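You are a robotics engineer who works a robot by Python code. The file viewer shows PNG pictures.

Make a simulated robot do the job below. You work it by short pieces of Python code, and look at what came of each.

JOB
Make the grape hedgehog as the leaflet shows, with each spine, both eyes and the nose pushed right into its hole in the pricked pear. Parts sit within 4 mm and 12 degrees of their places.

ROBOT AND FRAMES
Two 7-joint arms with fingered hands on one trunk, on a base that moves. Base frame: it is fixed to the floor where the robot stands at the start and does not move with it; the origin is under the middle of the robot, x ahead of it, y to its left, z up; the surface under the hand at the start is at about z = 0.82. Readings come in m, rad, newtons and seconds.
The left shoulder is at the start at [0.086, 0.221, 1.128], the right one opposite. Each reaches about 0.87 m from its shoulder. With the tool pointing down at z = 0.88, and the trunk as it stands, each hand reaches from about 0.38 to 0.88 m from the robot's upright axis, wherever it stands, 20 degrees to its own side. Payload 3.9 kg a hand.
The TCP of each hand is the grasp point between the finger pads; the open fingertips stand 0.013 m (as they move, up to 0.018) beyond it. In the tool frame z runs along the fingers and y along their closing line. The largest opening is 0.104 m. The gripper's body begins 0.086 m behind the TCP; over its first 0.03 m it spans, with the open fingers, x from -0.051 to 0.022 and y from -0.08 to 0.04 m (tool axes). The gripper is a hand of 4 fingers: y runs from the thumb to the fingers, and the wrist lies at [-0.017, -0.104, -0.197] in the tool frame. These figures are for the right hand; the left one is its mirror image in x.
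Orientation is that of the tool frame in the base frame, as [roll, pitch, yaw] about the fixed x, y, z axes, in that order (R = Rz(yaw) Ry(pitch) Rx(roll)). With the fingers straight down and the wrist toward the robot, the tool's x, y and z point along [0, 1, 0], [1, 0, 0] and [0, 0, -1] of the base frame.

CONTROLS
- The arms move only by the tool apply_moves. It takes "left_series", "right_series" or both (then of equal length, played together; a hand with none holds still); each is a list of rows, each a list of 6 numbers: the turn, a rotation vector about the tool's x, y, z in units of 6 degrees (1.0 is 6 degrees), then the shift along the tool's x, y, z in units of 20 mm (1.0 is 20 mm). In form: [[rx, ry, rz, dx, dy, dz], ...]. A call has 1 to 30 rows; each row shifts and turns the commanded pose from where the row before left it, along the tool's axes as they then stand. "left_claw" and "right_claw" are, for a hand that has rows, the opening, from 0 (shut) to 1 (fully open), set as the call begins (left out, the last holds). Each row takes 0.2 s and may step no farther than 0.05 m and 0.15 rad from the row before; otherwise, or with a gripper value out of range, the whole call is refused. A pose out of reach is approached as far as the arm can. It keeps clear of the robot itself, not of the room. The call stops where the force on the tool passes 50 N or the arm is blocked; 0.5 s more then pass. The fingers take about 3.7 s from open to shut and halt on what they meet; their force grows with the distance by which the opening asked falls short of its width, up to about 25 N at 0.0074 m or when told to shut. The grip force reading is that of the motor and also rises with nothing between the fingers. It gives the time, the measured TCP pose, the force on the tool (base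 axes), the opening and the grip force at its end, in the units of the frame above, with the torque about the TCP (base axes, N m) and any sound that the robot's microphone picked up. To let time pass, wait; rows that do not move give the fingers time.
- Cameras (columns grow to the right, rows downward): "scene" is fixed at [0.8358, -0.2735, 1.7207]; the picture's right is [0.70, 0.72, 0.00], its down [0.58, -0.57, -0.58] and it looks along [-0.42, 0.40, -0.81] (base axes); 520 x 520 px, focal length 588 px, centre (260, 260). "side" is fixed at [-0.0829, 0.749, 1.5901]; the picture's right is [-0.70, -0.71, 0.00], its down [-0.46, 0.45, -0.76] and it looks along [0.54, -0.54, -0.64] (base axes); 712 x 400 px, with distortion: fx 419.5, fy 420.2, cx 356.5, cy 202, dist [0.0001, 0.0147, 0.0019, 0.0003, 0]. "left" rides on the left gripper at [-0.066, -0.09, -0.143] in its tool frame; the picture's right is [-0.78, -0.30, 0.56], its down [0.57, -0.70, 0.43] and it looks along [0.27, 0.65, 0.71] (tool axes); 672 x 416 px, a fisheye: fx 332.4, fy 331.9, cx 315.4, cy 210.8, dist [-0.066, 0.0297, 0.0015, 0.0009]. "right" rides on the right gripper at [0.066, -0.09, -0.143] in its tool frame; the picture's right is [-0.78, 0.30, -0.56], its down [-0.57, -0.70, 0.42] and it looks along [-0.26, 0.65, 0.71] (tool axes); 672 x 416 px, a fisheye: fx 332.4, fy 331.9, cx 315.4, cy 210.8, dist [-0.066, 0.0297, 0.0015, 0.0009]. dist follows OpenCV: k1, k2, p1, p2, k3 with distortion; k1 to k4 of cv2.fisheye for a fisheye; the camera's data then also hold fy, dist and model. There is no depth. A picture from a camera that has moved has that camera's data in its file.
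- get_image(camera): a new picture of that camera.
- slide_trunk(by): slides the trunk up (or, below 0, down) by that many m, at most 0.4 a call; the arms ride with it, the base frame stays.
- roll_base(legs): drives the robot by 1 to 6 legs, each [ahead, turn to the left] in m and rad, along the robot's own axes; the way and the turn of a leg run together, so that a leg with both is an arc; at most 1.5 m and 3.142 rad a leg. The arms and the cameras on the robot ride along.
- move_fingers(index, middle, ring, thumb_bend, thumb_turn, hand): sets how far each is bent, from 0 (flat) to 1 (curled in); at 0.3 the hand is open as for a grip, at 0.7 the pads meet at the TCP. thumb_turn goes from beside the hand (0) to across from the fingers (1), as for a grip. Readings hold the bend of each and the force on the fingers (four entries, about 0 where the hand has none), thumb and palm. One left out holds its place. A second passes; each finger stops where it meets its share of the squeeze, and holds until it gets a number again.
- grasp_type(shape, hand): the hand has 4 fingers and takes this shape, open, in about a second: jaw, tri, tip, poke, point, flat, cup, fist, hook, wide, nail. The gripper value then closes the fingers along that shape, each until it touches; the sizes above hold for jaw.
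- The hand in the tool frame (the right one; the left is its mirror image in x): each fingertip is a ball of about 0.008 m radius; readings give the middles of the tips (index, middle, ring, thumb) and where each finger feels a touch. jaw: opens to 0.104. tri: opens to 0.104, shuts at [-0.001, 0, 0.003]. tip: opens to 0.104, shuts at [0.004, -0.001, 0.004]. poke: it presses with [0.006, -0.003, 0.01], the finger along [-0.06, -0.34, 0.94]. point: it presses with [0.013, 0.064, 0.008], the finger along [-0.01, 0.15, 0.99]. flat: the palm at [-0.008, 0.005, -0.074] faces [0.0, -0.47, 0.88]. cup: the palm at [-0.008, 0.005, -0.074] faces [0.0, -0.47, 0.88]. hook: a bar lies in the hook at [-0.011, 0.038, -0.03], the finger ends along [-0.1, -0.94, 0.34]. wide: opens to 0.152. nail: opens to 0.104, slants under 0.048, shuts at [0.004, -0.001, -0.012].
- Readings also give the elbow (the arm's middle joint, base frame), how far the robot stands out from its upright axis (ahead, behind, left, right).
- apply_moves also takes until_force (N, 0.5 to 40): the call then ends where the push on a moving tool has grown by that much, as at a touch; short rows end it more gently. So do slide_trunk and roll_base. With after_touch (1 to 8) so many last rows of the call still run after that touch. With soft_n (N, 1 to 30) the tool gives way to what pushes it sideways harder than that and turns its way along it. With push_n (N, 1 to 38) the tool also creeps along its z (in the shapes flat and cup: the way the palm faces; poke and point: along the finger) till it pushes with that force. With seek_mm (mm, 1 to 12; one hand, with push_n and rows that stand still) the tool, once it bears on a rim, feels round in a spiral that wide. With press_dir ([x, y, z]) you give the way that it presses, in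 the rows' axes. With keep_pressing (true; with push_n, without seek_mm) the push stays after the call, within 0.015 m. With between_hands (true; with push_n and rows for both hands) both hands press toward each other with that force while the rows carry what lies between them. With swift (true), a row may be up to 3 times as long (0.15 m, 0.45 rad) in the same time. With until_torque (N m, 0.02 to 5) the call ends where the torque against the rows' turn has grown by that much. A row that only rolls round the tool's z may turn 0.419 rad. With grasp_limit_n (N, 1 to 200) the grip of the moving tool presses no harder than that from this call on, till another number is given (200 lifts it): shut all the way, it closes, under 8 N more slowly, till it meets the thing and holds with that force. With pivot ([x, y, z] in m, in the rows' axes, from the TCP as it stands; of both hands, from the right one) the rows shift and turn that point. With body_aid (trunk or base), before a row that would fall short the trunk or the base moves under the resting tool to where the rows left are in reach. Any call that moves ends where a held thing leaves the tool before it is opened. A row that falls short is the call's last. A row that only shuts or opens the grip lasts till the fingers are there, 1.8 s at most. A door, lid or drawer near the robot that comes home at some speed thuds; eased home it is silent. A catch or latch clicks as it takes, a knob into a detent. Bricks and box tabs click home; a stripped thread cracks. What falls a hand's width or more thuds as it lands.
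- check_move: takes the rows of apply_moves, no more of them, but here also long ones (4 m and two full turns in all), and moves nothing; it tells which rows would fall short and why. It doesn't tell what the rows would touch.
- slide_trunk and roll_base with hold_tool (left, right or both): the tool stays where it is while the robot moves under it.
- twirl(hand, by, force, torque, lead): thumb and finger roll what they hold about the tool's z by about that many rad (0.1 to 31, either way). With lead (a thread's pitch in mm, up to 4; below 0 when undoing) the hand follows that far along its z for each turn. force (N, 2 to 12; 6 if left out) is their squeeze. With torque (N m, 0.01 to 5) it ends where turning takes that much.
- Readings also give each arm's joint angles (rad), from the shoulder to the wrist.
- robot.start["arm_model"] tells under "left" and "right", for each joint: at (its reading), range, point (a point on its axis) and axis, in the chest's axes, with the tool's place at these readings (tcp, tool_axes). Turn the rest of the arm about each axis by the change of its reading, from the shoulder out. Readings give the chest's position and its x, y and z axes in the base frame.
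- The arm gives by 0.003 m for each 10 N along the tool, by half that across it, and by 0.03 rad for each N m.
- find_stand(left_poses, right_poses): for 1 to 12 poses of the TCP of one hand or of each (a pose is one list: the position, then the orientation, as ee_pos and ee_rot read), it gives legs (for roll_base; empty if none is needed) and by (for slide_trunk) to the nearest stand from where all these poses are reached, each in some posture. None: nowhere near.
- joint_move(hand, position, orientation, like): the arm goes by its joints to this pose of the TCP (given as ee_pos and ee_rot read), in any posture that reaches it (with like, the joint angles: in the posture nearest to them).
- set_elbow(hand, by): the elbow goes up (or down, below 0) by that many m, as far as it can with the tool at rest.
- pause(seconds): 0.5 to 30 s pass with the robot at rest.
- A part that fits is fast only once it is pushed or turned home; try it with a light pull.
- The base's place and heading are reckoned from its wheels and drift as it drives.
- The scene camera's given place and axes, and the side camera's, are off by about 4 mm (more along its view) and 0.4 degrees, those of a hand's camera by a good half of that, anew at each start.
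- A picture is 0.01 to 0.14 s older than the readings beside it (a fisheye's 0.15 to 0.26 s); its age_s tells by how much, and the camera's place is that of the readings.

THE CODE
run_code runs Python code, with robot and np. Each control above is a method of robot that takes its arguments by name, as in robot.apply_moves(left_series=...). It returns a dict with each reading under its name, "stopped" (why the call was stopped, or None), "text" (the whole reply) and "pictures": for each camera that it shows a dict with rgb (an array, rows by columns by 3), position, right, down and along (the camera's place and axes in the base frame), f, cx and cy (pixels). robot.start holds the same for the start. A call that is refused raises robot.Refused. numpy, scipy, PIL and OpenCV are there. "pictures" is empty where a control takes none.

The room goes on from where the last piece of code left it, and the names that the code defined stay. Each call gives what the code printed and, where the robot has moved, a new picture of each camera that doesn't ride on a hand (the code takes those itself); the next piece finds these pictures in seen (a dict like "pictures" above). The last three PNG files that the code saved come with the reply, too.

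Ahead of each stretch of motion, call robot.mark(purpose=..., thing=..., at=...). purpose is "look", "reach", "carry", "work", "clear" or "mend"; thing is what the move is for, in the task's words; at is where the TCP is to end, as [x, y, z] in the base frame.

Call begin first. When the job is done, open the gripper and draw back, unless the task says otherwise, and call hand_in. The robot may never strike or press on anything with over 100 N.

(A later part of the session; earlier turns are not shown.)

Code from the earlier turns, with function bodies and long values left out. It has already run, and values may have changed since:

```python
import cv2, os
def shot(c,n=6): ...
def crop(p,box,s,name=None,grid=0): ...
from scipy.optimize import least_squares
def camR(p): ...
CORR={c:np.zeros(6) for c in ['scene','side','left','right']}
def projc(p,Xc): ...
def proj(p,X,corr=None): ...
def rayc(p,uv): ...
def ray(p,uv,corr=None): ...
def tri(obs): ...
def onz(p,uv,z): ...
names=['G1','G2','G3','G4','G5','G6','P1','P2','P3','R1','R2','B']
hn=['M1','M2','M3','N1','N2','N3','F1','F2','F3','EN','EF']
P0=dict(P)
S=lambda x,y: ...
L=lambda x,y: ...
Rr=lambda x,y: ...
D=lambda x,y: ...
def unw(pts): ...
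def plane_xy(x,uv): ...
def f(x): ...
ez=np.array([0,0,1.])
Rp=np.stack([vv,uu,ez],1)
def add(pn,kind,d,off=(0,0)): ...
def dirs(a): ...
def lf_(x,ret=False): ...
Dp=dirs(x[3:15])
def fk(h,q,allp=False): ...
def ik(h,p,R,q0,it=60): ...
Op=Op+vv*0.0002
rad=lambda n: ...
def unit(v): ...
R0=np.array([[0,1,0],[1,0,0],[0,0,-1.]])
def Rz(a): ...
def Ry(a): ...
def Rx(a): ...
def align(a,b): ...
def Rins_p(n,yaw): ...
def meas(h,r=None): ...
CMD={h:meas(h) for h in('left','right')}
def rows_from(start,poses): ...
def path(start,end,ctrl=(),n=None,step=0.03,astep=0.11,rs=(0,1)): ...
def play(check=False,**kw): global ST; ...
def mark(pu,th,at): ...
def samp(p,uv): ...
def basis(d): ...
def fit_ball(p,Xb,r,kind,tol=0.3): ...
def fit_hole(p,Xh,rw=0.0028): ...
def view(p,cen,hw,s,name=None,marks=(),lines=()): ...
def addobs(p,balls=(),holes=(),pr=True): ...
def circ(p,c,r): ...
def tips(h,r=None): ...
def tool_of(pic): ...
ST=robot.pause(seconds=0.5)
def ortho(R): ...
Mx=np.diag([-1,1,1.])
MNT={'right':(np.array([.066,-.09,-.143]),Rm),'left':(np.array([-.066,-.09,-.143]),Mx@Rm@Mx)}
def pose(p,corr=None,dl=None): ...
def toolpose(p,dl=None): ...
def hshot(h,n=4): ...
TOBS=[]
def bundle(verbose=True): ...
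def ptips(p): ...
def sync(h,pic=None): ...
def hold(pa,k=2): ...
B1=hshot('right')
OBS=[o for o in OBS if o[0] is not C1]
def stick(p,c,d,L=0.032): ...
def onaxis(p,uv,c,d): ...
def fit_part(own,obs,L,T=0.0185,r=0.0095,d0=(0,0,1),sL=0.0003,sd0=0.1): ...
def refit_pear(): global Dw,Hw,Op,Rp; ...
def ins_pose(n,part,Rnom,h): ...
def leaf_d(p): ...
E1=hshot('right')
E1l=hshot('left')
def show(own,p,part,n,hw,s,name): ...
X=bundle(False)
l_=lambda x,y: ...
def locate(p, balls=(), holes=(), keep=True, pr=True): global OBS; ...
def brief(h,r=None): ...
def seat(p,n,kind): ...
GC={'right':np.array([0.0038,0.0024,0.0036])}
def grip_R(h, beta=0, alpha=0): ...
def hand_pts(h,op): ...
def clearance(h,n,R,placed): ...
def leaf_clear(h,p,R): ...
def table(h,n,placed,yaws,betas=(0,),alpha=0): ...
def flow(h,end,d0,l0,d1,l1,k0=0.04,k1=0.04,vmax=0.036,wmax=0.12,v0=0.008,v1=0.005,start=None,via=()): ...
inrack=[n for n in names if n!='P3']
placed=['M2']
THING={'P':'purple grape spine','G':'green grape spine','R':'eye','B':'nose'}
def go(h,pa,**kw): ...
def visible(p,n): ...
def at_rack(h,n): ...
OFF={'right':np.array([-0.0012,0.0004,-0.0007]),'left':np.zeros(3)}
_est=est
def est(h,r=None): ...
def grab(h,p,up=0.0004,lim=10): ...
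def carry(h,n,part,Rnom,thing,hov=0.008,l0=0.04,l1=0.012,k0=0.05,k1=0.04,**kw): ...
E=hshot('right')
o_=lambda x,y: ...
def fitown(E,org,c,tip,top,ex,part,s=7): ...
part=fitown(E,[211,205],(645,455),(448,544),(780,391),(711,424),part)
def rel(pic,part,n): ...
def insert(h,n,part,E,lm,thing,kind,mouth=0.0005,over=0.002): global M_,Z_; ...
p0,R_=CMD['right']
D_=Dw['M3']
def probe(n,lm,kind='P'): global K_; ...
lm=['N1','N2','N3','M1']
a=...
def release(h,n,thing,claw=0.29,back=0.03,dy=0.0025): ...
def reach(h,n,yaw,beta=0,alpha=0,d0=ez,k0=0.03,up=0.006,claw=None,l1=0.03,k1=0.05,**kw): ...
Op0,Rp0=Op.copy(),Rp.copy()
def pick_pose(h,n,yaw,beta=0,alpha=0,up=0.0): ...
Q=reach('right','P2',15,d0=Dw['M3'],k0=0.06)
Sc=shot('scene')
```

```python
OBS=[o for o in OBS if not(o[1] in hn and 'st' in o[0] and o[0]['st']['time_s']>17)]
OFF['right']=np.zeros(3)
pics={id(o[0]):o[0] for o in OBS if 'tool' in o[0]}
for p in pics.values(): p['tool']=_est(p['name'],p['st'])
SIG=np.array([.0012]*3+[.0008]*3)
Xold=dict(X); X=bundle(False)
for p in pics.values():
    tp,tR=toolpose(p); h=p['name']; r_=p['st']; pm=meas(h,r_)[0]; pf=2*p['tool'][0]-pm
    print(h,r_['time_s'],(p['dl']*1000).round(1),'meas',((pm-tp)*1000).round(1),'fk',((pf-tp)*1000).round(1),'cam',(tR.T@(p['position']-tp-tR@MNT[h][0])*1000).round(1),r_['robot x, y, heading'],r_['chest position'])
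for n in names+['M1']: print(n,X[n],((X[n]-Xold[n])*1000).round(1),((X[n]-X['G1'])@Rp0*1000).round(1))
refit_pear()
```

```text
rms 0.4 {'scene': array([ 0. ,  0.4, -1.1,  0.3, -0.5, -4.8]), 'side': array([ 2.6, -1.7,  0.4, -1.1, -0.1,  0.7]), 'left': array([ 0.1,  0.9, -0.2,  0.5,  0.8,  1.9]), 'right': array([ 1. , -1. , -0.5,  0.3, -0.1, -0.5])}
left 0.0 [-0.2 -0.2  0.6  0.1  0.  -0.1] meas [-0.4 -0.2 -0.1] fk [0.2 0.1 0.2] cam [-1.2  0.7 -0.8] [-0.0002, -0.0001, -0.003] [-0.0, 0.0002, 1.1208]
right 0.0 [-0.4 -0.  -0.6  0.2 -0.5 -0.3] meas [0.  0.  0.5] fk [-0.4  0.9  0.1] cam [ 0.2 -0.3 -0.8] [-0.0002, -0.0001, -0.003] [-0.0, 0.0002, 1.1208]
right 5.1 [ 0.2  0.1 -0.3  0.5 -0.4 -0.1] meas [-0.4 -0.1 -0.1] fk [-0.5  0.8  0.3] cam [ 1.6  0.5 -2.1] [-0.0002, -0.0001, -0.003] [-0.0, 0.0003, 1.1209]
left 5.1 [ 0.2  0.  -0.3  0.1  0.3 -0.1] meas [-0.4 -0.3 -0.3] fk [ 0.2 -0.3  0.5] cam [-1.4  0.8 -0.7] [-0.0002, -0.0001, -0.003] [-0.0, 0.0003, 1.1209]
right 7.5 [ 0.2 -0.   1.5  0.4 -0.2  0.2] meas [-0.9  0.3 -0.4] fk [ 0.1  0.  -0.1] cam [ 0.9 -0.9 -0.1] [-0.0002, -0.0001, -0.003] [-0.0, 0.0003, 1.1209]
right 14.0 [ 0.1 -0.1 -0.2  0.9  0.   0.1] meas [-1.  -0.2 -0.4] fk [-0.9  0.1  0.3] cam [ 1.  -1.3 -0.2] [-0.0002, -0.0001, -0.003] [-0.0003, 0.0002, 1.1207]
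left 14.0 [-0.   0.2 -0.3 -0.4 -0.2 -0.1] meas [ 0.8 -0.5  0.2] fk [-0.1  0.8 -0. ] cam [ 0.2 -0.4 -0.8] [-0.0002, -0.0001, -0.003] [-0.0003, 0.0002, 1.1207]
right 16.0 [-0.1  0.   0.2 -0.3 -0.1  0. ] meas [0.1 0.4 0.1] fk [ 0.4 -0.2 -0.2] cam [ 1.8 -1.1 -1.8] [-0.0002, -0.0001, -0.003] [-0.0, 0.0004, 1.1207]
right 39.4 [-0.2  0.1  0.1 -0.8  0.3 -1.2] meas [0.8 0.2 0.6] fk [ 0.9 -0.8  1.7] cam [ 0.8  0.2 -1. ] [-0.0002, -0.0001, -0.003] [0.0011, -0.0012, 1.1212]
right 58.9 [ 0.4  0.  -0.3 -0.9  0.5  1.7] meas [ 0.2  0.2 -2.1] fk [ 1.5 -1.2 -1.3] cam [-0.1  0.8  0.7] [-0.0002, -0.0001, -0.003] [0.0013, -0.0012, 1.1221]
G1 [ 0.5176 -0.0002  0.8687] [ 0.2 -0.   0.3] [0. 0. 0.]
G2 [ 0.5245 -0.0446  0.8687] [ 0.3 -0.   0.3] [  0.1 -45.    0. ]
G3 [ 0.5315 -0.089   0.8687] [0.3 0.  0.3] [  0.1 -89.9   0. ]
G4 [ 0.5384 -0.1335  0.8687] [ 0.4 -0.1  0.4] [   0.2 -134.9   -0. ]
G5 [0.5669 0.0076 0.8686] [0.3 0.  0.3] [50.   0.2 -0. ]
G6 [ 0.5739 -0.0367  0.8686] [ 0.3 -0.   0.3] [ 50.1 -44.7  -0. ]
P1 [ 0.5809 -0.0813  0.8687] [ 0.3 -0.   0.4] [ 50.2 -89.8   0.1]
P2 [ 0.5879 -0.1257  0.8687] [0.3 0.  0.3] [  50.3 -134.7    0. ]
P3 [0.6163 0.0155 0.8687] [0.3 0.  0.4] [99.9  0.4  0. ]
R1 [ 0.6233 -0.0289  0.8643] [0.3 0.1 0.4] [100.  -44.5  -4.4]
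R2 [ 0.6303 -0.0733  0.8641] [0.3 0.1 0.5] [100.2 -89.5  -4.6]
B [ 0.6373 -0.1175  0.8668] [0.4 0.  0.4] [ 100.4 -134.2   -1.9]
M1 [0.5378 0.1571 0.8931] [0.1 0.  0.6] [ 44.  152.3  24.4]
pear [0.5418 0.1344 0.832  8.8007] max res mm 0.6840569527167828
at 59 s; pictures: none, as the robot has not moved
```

```python
OBS=[o for o in OBS if o[0] is not Q]
Lp={n:(X[n]-Op)@Rp for n in hn}; Hp0={n:(Hw[n]-Op)@Rp for n in Hw}; Op0,Rp0=Op.copy(),Rp.copy()
BIAS={m:fit_hole(P0['scene'],X[m])[0]-proj(P0['scene'],X[m])[0] for m in hn if m not in('N1','EN')}
def set_pear(O,R):
    global Op,Rp,Hw,Dw
    Op,Rp=O,R; Hw={n:O+R@Hp0[n] for n in Hp0}; Dw={n:R@Dp[n] for n in Dp}
    for n in Lp: X[n]=O+R@Lp[n]
def track(name=None):
    S_=shot('scene',4); ms=[m for m in BIAS if m not in placed]
    for it in range(2):
        uv={m:fit_hole(S_,X[m]) for m in ms}; use=[m for m in ms if uv[m][1]<0.6]
        f=lambda x:np.r_[np.concatenate([proj(S_,Op0+[x[0],x[1],0]+Rz(x[2])@Rp0@Lp[m])[0]+BIAS[m]-uv[m][0] for m in use]),x[2]*0.05]
        s=least_squares(f,[*(Op-Op0)[:2],0],x_scale=[1e-3,1e-3,1],loss='soft_l1',f_scale=.3); x=s.x
        set_pear(Op0+[x[0],x[1],0],Rz(x[2])@Rp0)
    print('pear moved',(x*[1000,1000,1]).round(1),use,np.abs(s.fun).max().round(2))
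    if name: view(S_,proj(S_,Hw['M1'])[0],50,9,name,marks=[(proj(S_,X[m])[0],'blue') for m in hn if m not in placed],lines=[(circ(S_,Hw[m]+Dw[m]*(rad(m)+.0005),rad(m)),'cyan') for m in placed])
    return S_
set_pear(Op0+[0,0.004,0],Rp0); track()
OFF['right']=np.array([-0.0008,0.0004,-0.0005]); SIG=np.array([.0012]*3+[.001]*3)
ST=robot.pause(seconds=0.5); Q=at_rack('right','P2')
GC['right']=np.array([0.0041,0.0022,0.0036]); GC['left']=Mx@GC['right']
c_,d_=grab('right',Q,up=0.001); part=(c_,d_,0.0345)
Rn=Rp@Rins_p('M1',15)@grip_R('right').T
carry('right','M1',part,Rn,THING['P'],hov=0.006,k0=0.08,k1=0.05); inrack.remove('P2')
E=hshot('right'); El=hshot('left'); locate(E,[],['M1','N1','EN','EF'],keep=False)
show(E,E,part,'M1',75,7,'a.png'); show(E,El,part,'M1',50,9,'b.png')
```

```text
pear moved [-1.   4.5 -0.5] ['M1', 'N2', 'N3', 'F1', 'F2', 'F3', 'EF'] 0.35
G1 [-0.03 -0.04] 9.52 0.93 | G2 [ 0.01 -0.01] 9.49 1.0 | G3 [-0.02  0.03] 9.49 1.0 | G4 [ 0.09 -0.05] 9.48 0.89 | G5 [-0.05 -0.04] 9.42 0.76 | G6 [-0.06  0.1 ] 9.46 0.96 | P2 [ 0.07 -0.09] 9.29 0.96 | R1 [-0.02  0.03] 5.08 0.99 | R2 [-0.    0.03] 5.11 1.0 | 
dl [ 0.1 -0.1 -0.4  0.2  0.2 -0.2]
part in tool - GC (mm) [-0.7 -3.6  6. ]
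a.png origin 214 180 scale 5
right t 59.9 stop None pos [ 0.5861 -0.1305  0.8736] err(tool) mm [-0.4 -0.3 -0.3] rot [-0.1 -0.  -0. ] Ftool [ 0.6  0.1 -0.1] w 0.0307 gf 0.1 [0.0, 0.0, 0.0, 0.1, 0.6, 0.0] tips [0.0087, 0.0213, 0.004] [0.0001, -0.024, 0.0033]
   ['right_touch: [-, -, -, [0.004, -0.0282, 0.0125]]']
right t 61.6 stop None pos [ 0.5865 -0.1305  0.8734] err(tool) mm [-0.5  0.  -0.1] rot [-0.1  0.  -0. ] Ftool [ 0.3  1.6 -1.4] w 0.0122 gf 10.6 [11.8, 0.0, 0.0, 0.1, 8.2, 0.1] tips [0.0077, 0.0141, 0.0049] [-0.0012, -0.0147, 0.0027]
   ['right_touch: [[0.007, 0.0086, 0.0052], -, -, [0.0012, -0.0089, 0.0029]]']
18 tip z [0.842, 0.855, 0.872, 0.892, 0.909, 0.921, 0.929, 0.935, 0.938, 0.939, 0.939, 0.937, 0.934, 0.93, 0.924, 0.914, 0.904, 0.899]
right t 65.7 stop None pos [0.5344 0.1789 0.9339] err(tool) mm [ 0.8 -0.7  0.1] rot [-0.1  0.1 -0.2] Ftool [0.2 0.2 0.3] w 0.0128 gf 9.8 [9.9, 0.1, 0.0, 0.0, 9.9, 0.0] tips [0.0082, 0.0124, 0.0041] [-0.001, -0.0155, 0.0024]
   ['right_touch: [[0.0072, 0.0081, 0.0039], -, -, [0.001, -0.0098, 0.0034]]']
M1 [-0.02  0.26] 0.21 | N1 [-0.24  0.14] 0.17 | EN [-0.39 -0.03] 0.18 | EF [ 0.67 -0.22] 0.49 | 
dl [-0.1  0.1  0.2  0.9 -0.7  0.4]
a.png origin 209 209 scale 7
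b.png origin 415 46 scale 9
at 66 s; pictures: scene, side, a.png, b.png
```

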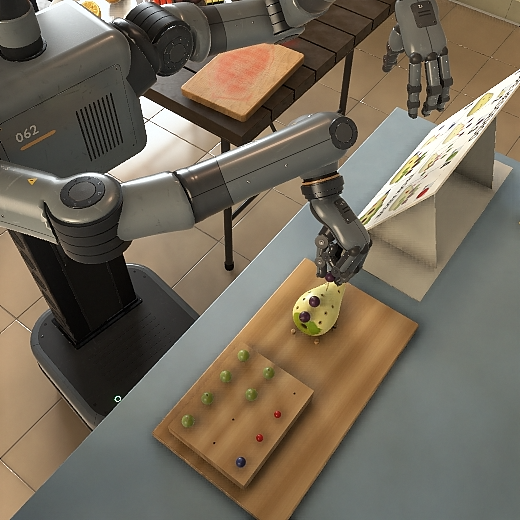

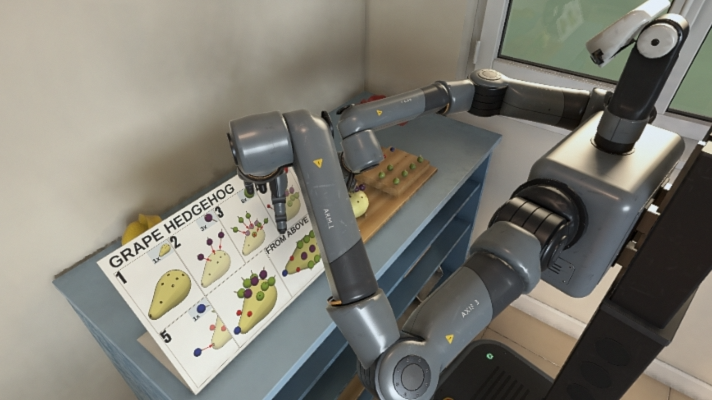

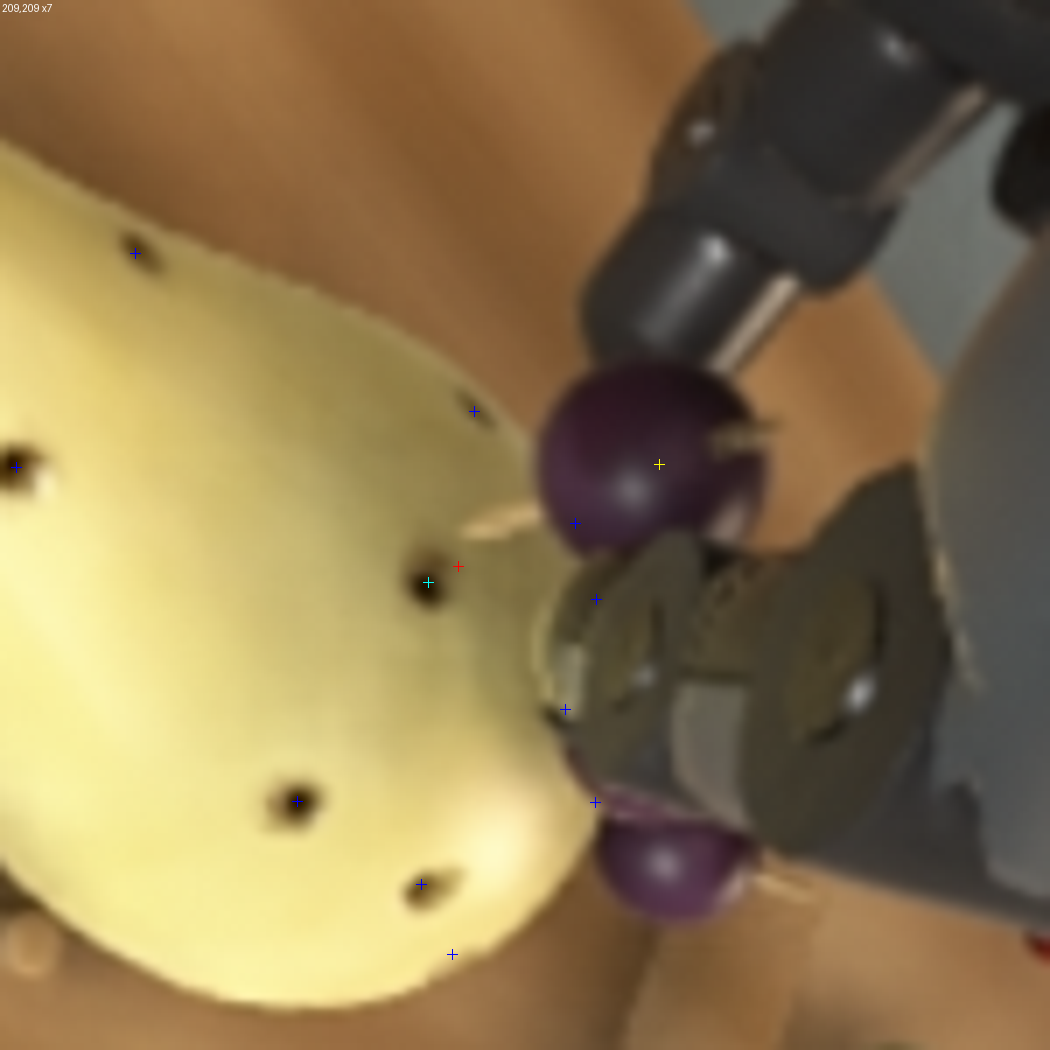

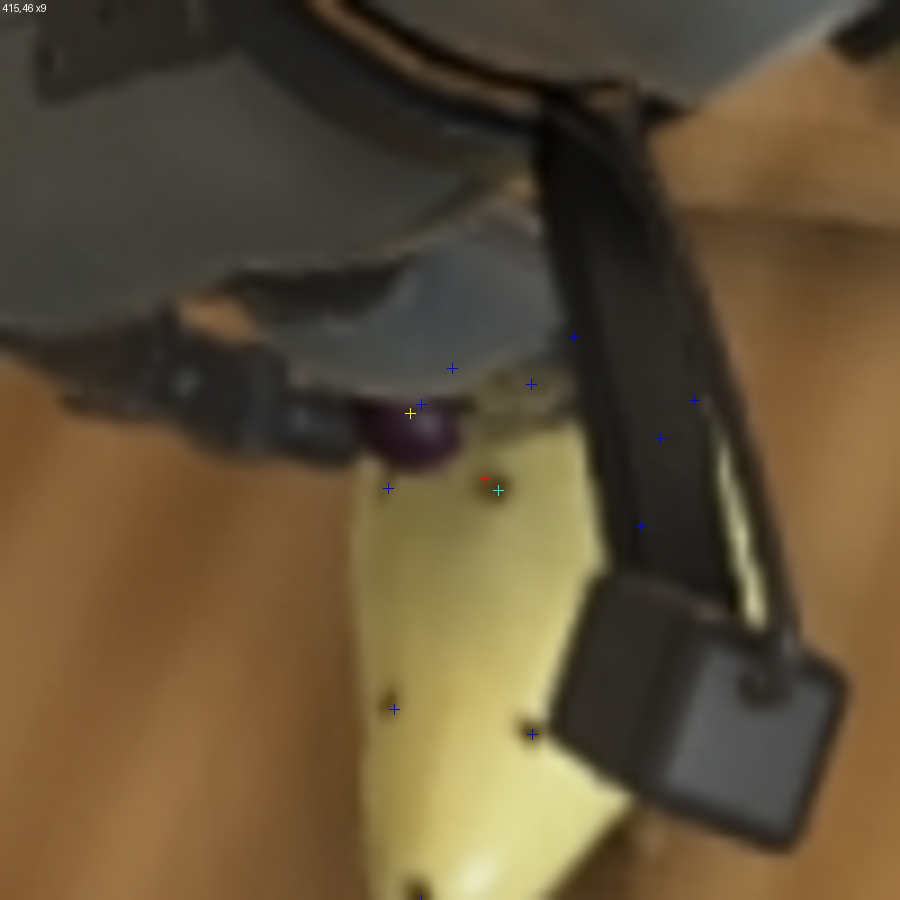

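```python
part=fitown(E,[209,209],(651,474),(456,535),(783,425),(718,445),part)
rel(E,part,'M1')
show(E,E,part,'M1',45,11,'a.png')
Es=shot('scene');show(E,Es,part,'M1',30,15,'c.png')
```

```text
c [ 3.8 -1.6  3.2] mid [ 3.6 -1.6  3.3] d [0.025 0.094 0.995] L 34.5 tip [ 4.7  1.7 37.6] res [ 0.3 -1.   0.1  0.7  1.1 -0.3 -1.3  1.5  0.1 -0.  -0.   0.1  0.  -1.  -0. ]
tip height mm 6.6 lateral(tool) [1.5 2.2 0. ] angle 5.8
a.png origin 239 237 scale 11
c.png origin 297 255 scale 15
at 66 s; pictures: a.png, c.png
```

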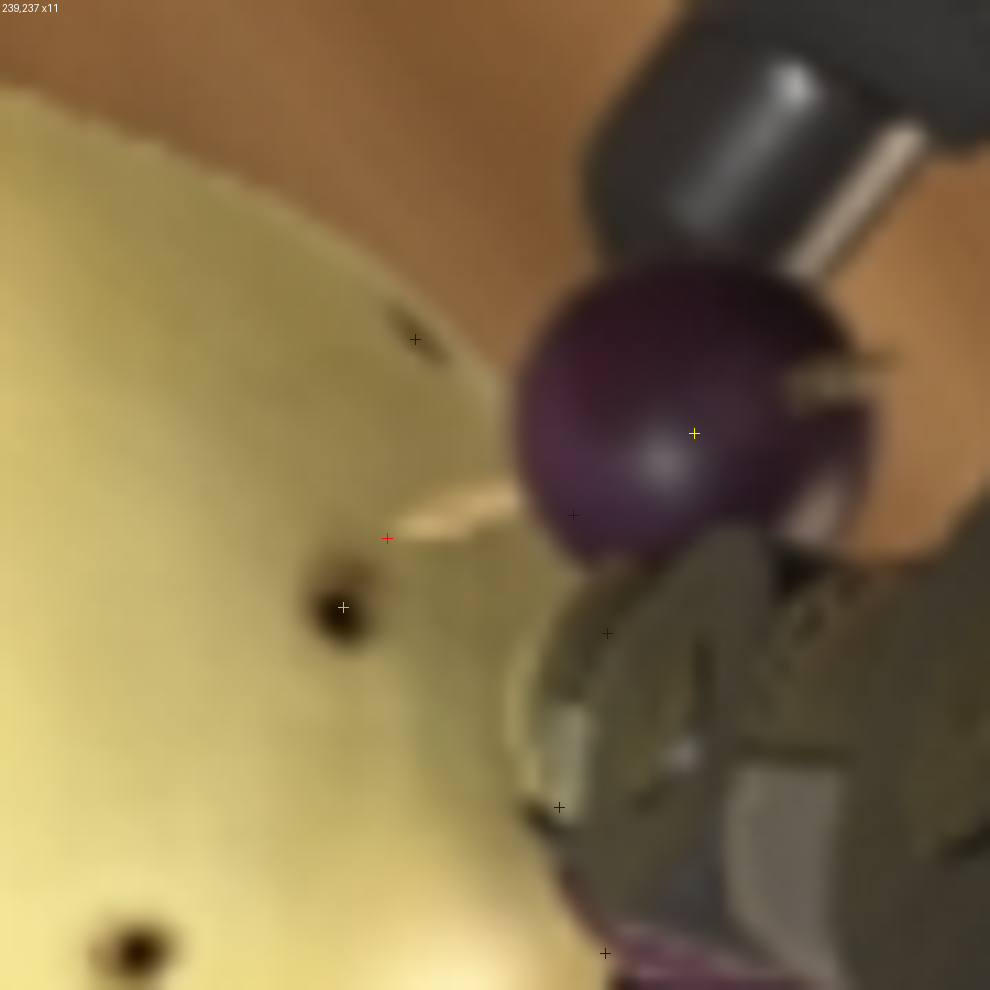

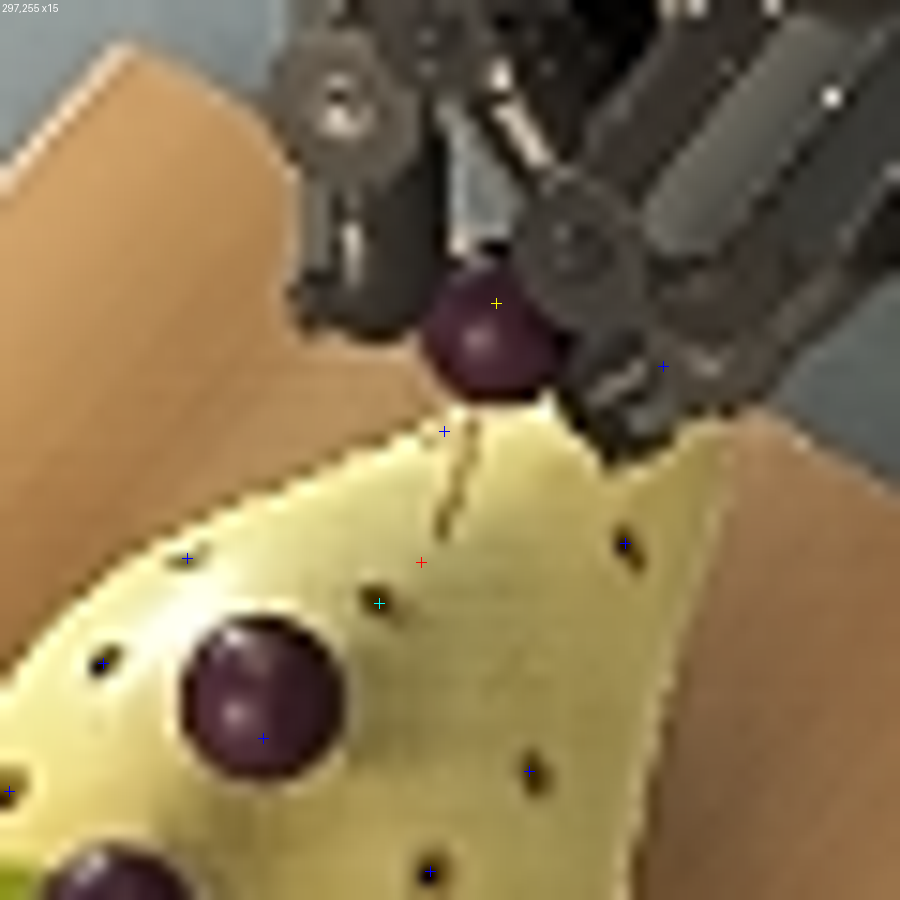

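```python
# express these pictures in the pear's first place, so the same landmarks serve
def bundle(verbose=False):
    cnt={}
    for o in OBS: cnt[o[1]]=cnt.get(o[1],0)+1
    ns=sorted(n for n in cnt if cnt[n]>1); cams=['scene','side','left','right']
    X0=np.array([(Op0+Rp0@Lp[n]) if n in Lp else X[n] for n in ns]); groups={}
    for o in OBS:
        if o[1] in ns: groups.setdefault(id(o[0]),[]).append(o)
    G=[(g[0][0],[ns.index(o[1]) for o in g],np.array([o[2] for o in g]),np.array([o[3] for o in g])[:,None],np.array([o[1] in Lp for o in g])) for g in groups.values()]
    hp=[g[0] for g in G if 'tool' in g[0]]; eps=sorted({g[0].get('ep',0) for g in G}-{0}); k1=24+6*len(hp); k0=k1+3*len(eps); gi=[ns.index(n) for n in names[:9]]
    def f(x):
        C={c:x[6*i:6*i+6] for i,c in enumerate(cams)}; DL={id(p):x[24+6*i:30+6*i] for i,p in enumerate(hp)}; Xx=x[k0:].reshape(-1,3); r=[]
        EP={e:x[k1+3*i:k1+3*i+3] for i,e in enumerate(eps)}
        for p,idx,uv,sg,isp in G:
            Y=Xx[idx]
            if p.get('ep',0):
                e=EP[p['ep']]; Y=np.where(isp[:,None],(Y-Op0)@cv2.Rodrigues(np.array([0,0,e[2]]))[0].T+Op0+[e[0],e[1],0],Y)
            R,t=pose(p,C[p['name']],DL.get(id(p))); r.append(((projc(p,(Y-t)@R)-uv)/sg).ravel())
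        for p,ow,pt,uv,sg in TOBS:
            tp,tR=toolpose(ow,DL.get(id(ow))); R,t=pose(p,C[p['name']],DL.get(id(p))); r.append((projc(p,(tp+tR@pt-t)@R)[0]-uv)/sg)
        for c in cams: r.append(C[c]/((1 if c in('scene','side') else .55)*np.array([.005,.005,.005,.003,.003,.005])))
        for d in DL.values(): r.append(d/SIG)
        for e in EP.values(): r.append(e/[.02,.02,.2])
        zz=Xx[gi,2]; r.append((zz-zz.mean())/0.0002)
        return np.concatenate(r)
    s=least_squares(f,np.concatenate([CORR[c] for c in cams]+[p.get('dl',np.zeros(6)) for p in hp]+[EPO[e] for e in eps]+[X0.ravel()]),x_scale=1e-3,loss='soft_l1',f_scale=2,max_nfev=30)
    for i,c in enumerate(cams): CORR[c]=s.x[6*i:6*i+6]
    for i,p in enumerate(hp): p['dl']=s.x[24+6*i:30+6*i]
    for i,e in enumerate(eps): EPO[e]=s.x[k1+3*i:k1+3*i+3]
    sd_=np.sqrt(np.diag(np.linalg.inv(s.jac.T@s.jac)))
    print('rms',np.sqrt(np.mean(s.fun**2)).round(2),{c:(CORR[c]*1000).round(1) for c in cams},'sd',(sd_[12:24]*1000).round(1),EPO)
    if verbose:
        for p in hp: print(p['name'],p['st']['time_s'],(p['dl']*1000).round(1))
    return dict(zip(ns,s.x[k0:].reshape(-1,3)))
def rebundle(ep,verbose=False):
    global Lp,Hp0,Op0,Rp0,BIAS,Op
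    Xn=bundle(verbose); print('shift',{n:((Xn[n]-(X[n] if n in names else Op0+Rp0@Lp[n]))*1000).round(1) for n in('G1','B','M1')}); X.update(Xn); Op=Op0; refit_pear()
    Lp={n:(X[n]-Op)@Rp for n in Lp}; Hp0={n:(Hw[n]-Op)@Rp for n in Hw}; Op0,Rp0=Op.copy(),Rp.copy()
    BIAS={m:fit_hole(P0['scene'],X[m])[0]-proj(P0['scene'],X[m])[0] for m in hn if m not in('N1','EN')}
    e=EPO[ep]; set_pear(Op0+[e[0],e[1],0],Rz(np.degrees(e[2]))@Rp0)
EPO={1:np.array([-0.001,0.0045,-0.009])}
for p in(E,Es,El): p['ep']=1
addobs(E,[],['M1','N1','N2','EN','EF']); addobs(Es,[],['M1','N2','N3','F1','F2','F3','EF']); addobs(El,[],['M1','EN'])
OBS.append((El,'EF',np.array([388,706])/9+[415,46],0.5))
TOBS.append((Es,E,part[0],np.array([498,325])/15+[297,255],0.3))
TOBS.append((El,E,part[0],np.array([411,420])/9+[415,46],0.5))
TOBS.append((E,E,part[0],np.array([651,474])/7+[209,209],0.7))
TOBS.append((E1l,E1,np.array([.0039,.0029,.003]),np.array([421,353])/9+[422,26],0.4))
TOBS.append((E1,E1,np.array([.0039,.0029,.003]),np.array([663,447])/7+[210,206],0.7))
rebundle(1,True)
part=fitown(E,[209,209],(651,474),(456,535),(783,425),(718,445),part)
rel(E,part,'M1'); show(E,Es,part,'M1',30,15,'c.png'); show(E,E,part,'M1',45,11,'a.png')
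print(onaxis(B1,np.array([652,456])/7+[226,200],X['P3'],ez))
```

```text
M1 [-0.01  0.23] 0.21 | N1 [-0.24  0.13] 0.17 | N2 [0.67 0.92] 0.44 | EN [-0.4  -0.06] 0.18 | EF [ 0.67 -0.26] 0.5 | 
M1 [ 0.09 -0.05] 0.33 | N2 [-0.02 -0.08] 0.1 | N3 [-0.19  0.19] 0.31 | F1 [0.2  0.34] 0.38 | F2 [-0.07  0.27] 0.1 | F3 [-0.16 -0.19] 0.21 | EF [-0.06  0.28] 0.2 | 
M1 [-0.7 -0.4] 0.68 | EN [ 3.23 -0.97] 0.35 | 
rms 0.58 {'scene': array([ 0.6,  0.4, -1.3,  0. , -0.9, -4.9]), 'side': array([ 2.8, -1.5,  0.1, -1. , -0.2,  0.5]), 'left': array([-0.3,  0.7, -0.2,  0.1,  1. ,  0.9]), 'right': array([ 0.6, -1.5, -0.9,  0.4, -0.2, -1.1])} sd [1.9 1.9 1.7 0.9 1.  1.2 1.8 1.7 1.5 0.4 0.4 0.8] {1: array([-0.0009,  0.0044, -0.0112])}
left 0.0 [-0.3 -0.1  0.5  0.1  0.  -0. ]
right 0.0 [-0.1  0.  -0.5  0.1 -0.3 -0.1]
right 5.1 [ 0.3  0.1 -0.3  0.1 -0.2  0.2]
left 5.1 [ 0.1  0.  -0.4  0.1  0.3 -0.1]
right 7.5 [ 0.1 -0.1  1.4 -0.  -0.   0.5]
right 14.0 [ 0.1 -0.1 -0.1  0.6  0.2  0.2]
left 14.0 [-0.1  0.2 -0.2 -0.6 -0.3 -0. ]
right 16.0 [-0.2  0.   0.3 -0.6  0.1  0.2]
right 39.4 [-0.1  0.1  0.  -1.2  0.5 -0.8]
right 59.4 [ 0.2 -0.1 -0.5 -0.2  0.5  0.1]
right 65.7 [-0.1  0.1  0.1  1.4 -1.4 -0.3]
left 65.7 [ 0.3 -0.1 -0.   0.1  0.3 -0.1]
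shift {'G1': array([-0.7,  0.3,  0.9]), 'B': array([-0.7,  0.3,  0.8]), 'M1': array([-0.7,  0.3,  0.7])}
pear [0.5411 0.1347 0.8328 8.7821] max res mm 0.5873354445540269
c [ 3.8 -1.6  3.2] mid [ 3.6 -1.6  3.3] d [0.027 0.094 0.995] L 34.5 tip [ 4.7  1.6 37.6] res [ 0.3 -1.   0.1  0.6  1.  -0.2 -1.3  1.5  0.1 -0.  -0.   0.  -0.   0.  -0. ]
tip height mm 5.0 lateral(tool) [1.1 3.1 0. ] angle 5.8
c.png origin 297 256 scale 15
a.png origin 239 237 scale 11
(np.float64(0.018996093405653672), np.float64(0.00010381188953322623))
at 66 s; pictures: c.png, a.png
```

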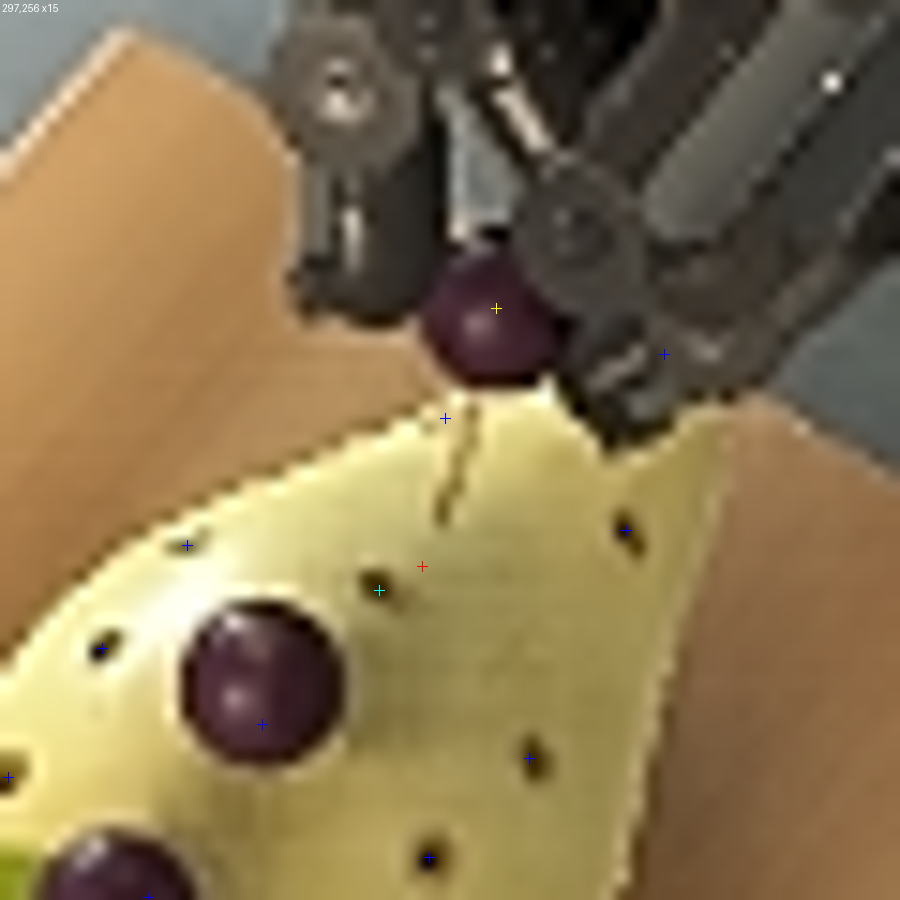

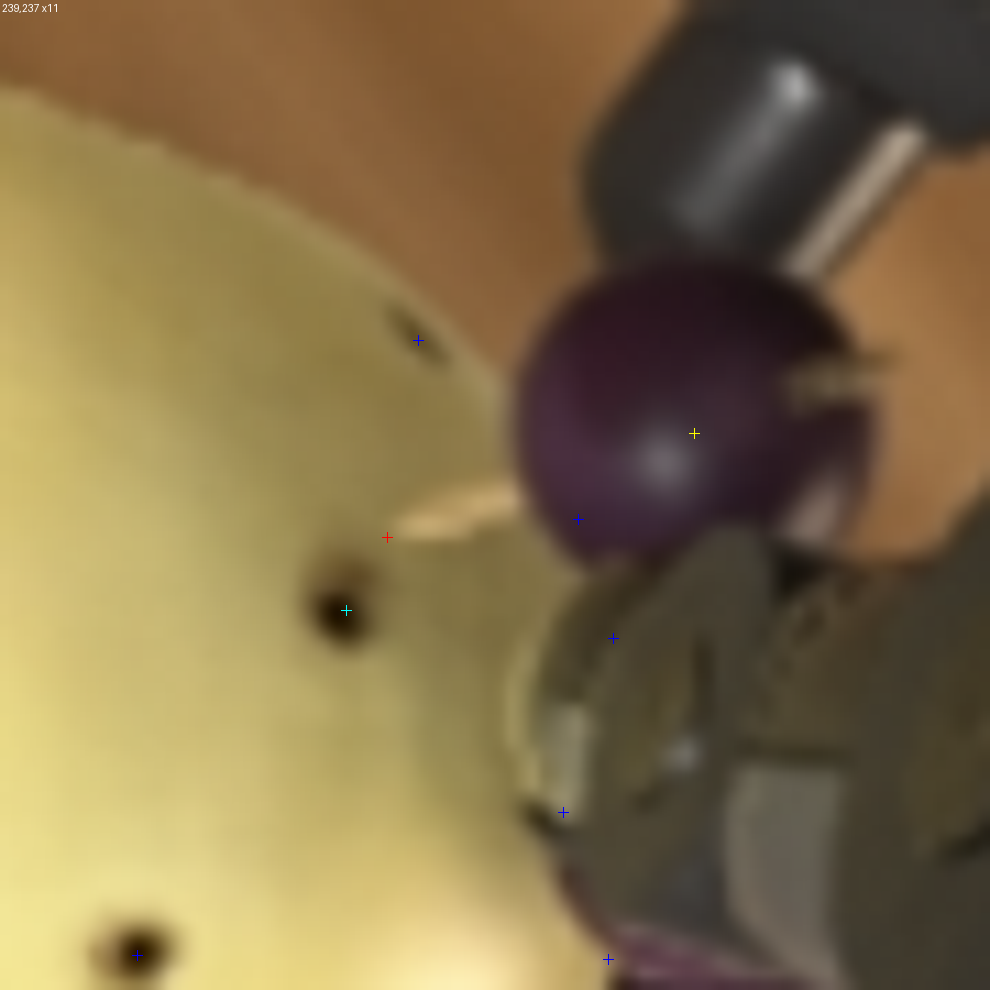

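```python
def adopt(p,w=0.7):
    h=p['name']; OFF[h]=(1-w)*OFF[h]+w*(toolpose(p)[0]-_est(h,p['st'])[0])
def insert(h,n,part,E,lm,thing,kind,mouth=0.0005,over=0.0015):
    global M_,Z_,Ms_
    adopt(E); sync(h,E); Rn=CMD[h][1]; depth=part[2]-rad(n)-0.0005; h0=rel(E,part,n)[0]
    mark('work',thing,ins_pose(n,part,Rn,-depth)[0])
    play(**{h:hold([ins_pose(n,part,Rn,z) for z in ((h0+mouth)/2+0.0005,mouth)],2)})
    M_=hshot(h); locate(M_,[],lm,keep=False); h1,lat=rel(M_,part,n); show(M_,M_,part,n,60,7,'a.png'); Ms_=shot('scene',3)
    assert lat<0.0017 and h1>-0.003
    push(h,n,part,M_,lm,kind,over)
def push(h,n,part,M_,lm,kind,over=0.0015):
    global Z_
    sync(h,M_); Rn=CMD[h][1]; depth=part[2]-rad(n)-0.0005
    zs=[z for z in (-0.001,-0.004,-0.009,-0.014,-0.019) if z>-depth+0.003]+[-depth+0.002,-depth,-depth-over]
    play(**{h:hold([ins_pose(n,part,Rn,z) for z in zs],2)},until_force=4)
    Z_=hshot(h); Z_['dl']=M_['dl'].copy(); locate(Z_,[],lm,keep=False); rel(Z_,part,n); seat(Z_,n,kind); show(Z_,Z_,part,n,75,7,'b.png')
insert('right','M1',part,E,['N1','N2','EN','EF'],THING['P'],'P')
show(M_,Ms_,part,'M1',30,15,'c.png')
```

```text
tip height mm 5.0 lateral(tool) [1.1 3.1 0. ] angle 5.8
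right t 66.8 stop None pos [0.5375 0.1764 0.93  ] err(tool) mm [ 0.4  1.  -0.6] rot [ 0.1 -0.1  0.4] Ftool [ 0.1 -0.3  0.3] w 0.0126 gf 9.9 [10.2, 0.0, 0.0, 0.0, 10.1, 0.1] tips [0.0082, 0.0124, 0.0041] [-0.0003, -0.016, 0.0018]
   ['right_touch: [[0.0068, 0.0079, 0.0044], -, -, [0.0017, -0.0104, 0.0035]]']
N1 [-0.09 -0.27] 0.18 | N2 [0.09 0.3 ] 0.4 | EN [-0.14 -0.34] 0.13 | EF [0.2  0.16] 0.47 | 
dl [-0.   0.1  0.1 -1.4 -0.8 -0.2]
tip height mm 0.6 lateral(tool) [-0.1 -0.6  0.1] angle 0.2
a.png origin 224 222 scale 7
right t 68.9 stop None pos [0.5395 0.165  0.9067] err(tool) mm [ 0.4  1.2 -1.1] rot [ 0.1 -0.  -0.1] Ftool [-0.7 -0.6 -1.3] w 0.0127 gf 9.9 [10.0, 0.1, 0.0, 0.1, 10.5, 0.0] tips [0.0082, 0.0124, 0.0041] [-0.0003, -0.016, 0.0018]
   ['right_touch: [[0.0076, 0.0081, 0.0041], -, -, [0.0015, -0.0101, 0.0031]]']
N1 [-0.22 -0.34] 0.11 | N2 [0.03 0.35] 0.39 | EN [-0.11 -0.31] 0.12 | EF [0.38 0.27] 0.48 | 
dl [-0.1  0.1  0.2 -0.7 -0.3  0.1]
tip height mm -25.0 lateral(tool) [ 0.2  0.5 -0.1] angle 0.1
right M1 centre above hole mm 10.7 off axis 1.0 r 9.1 q 0.44
b.png origin 209 207 scale 7
c.png origin 294 258 scale 15
at 69 s; pictures: scene, side, a.png, b.png, c.png
```

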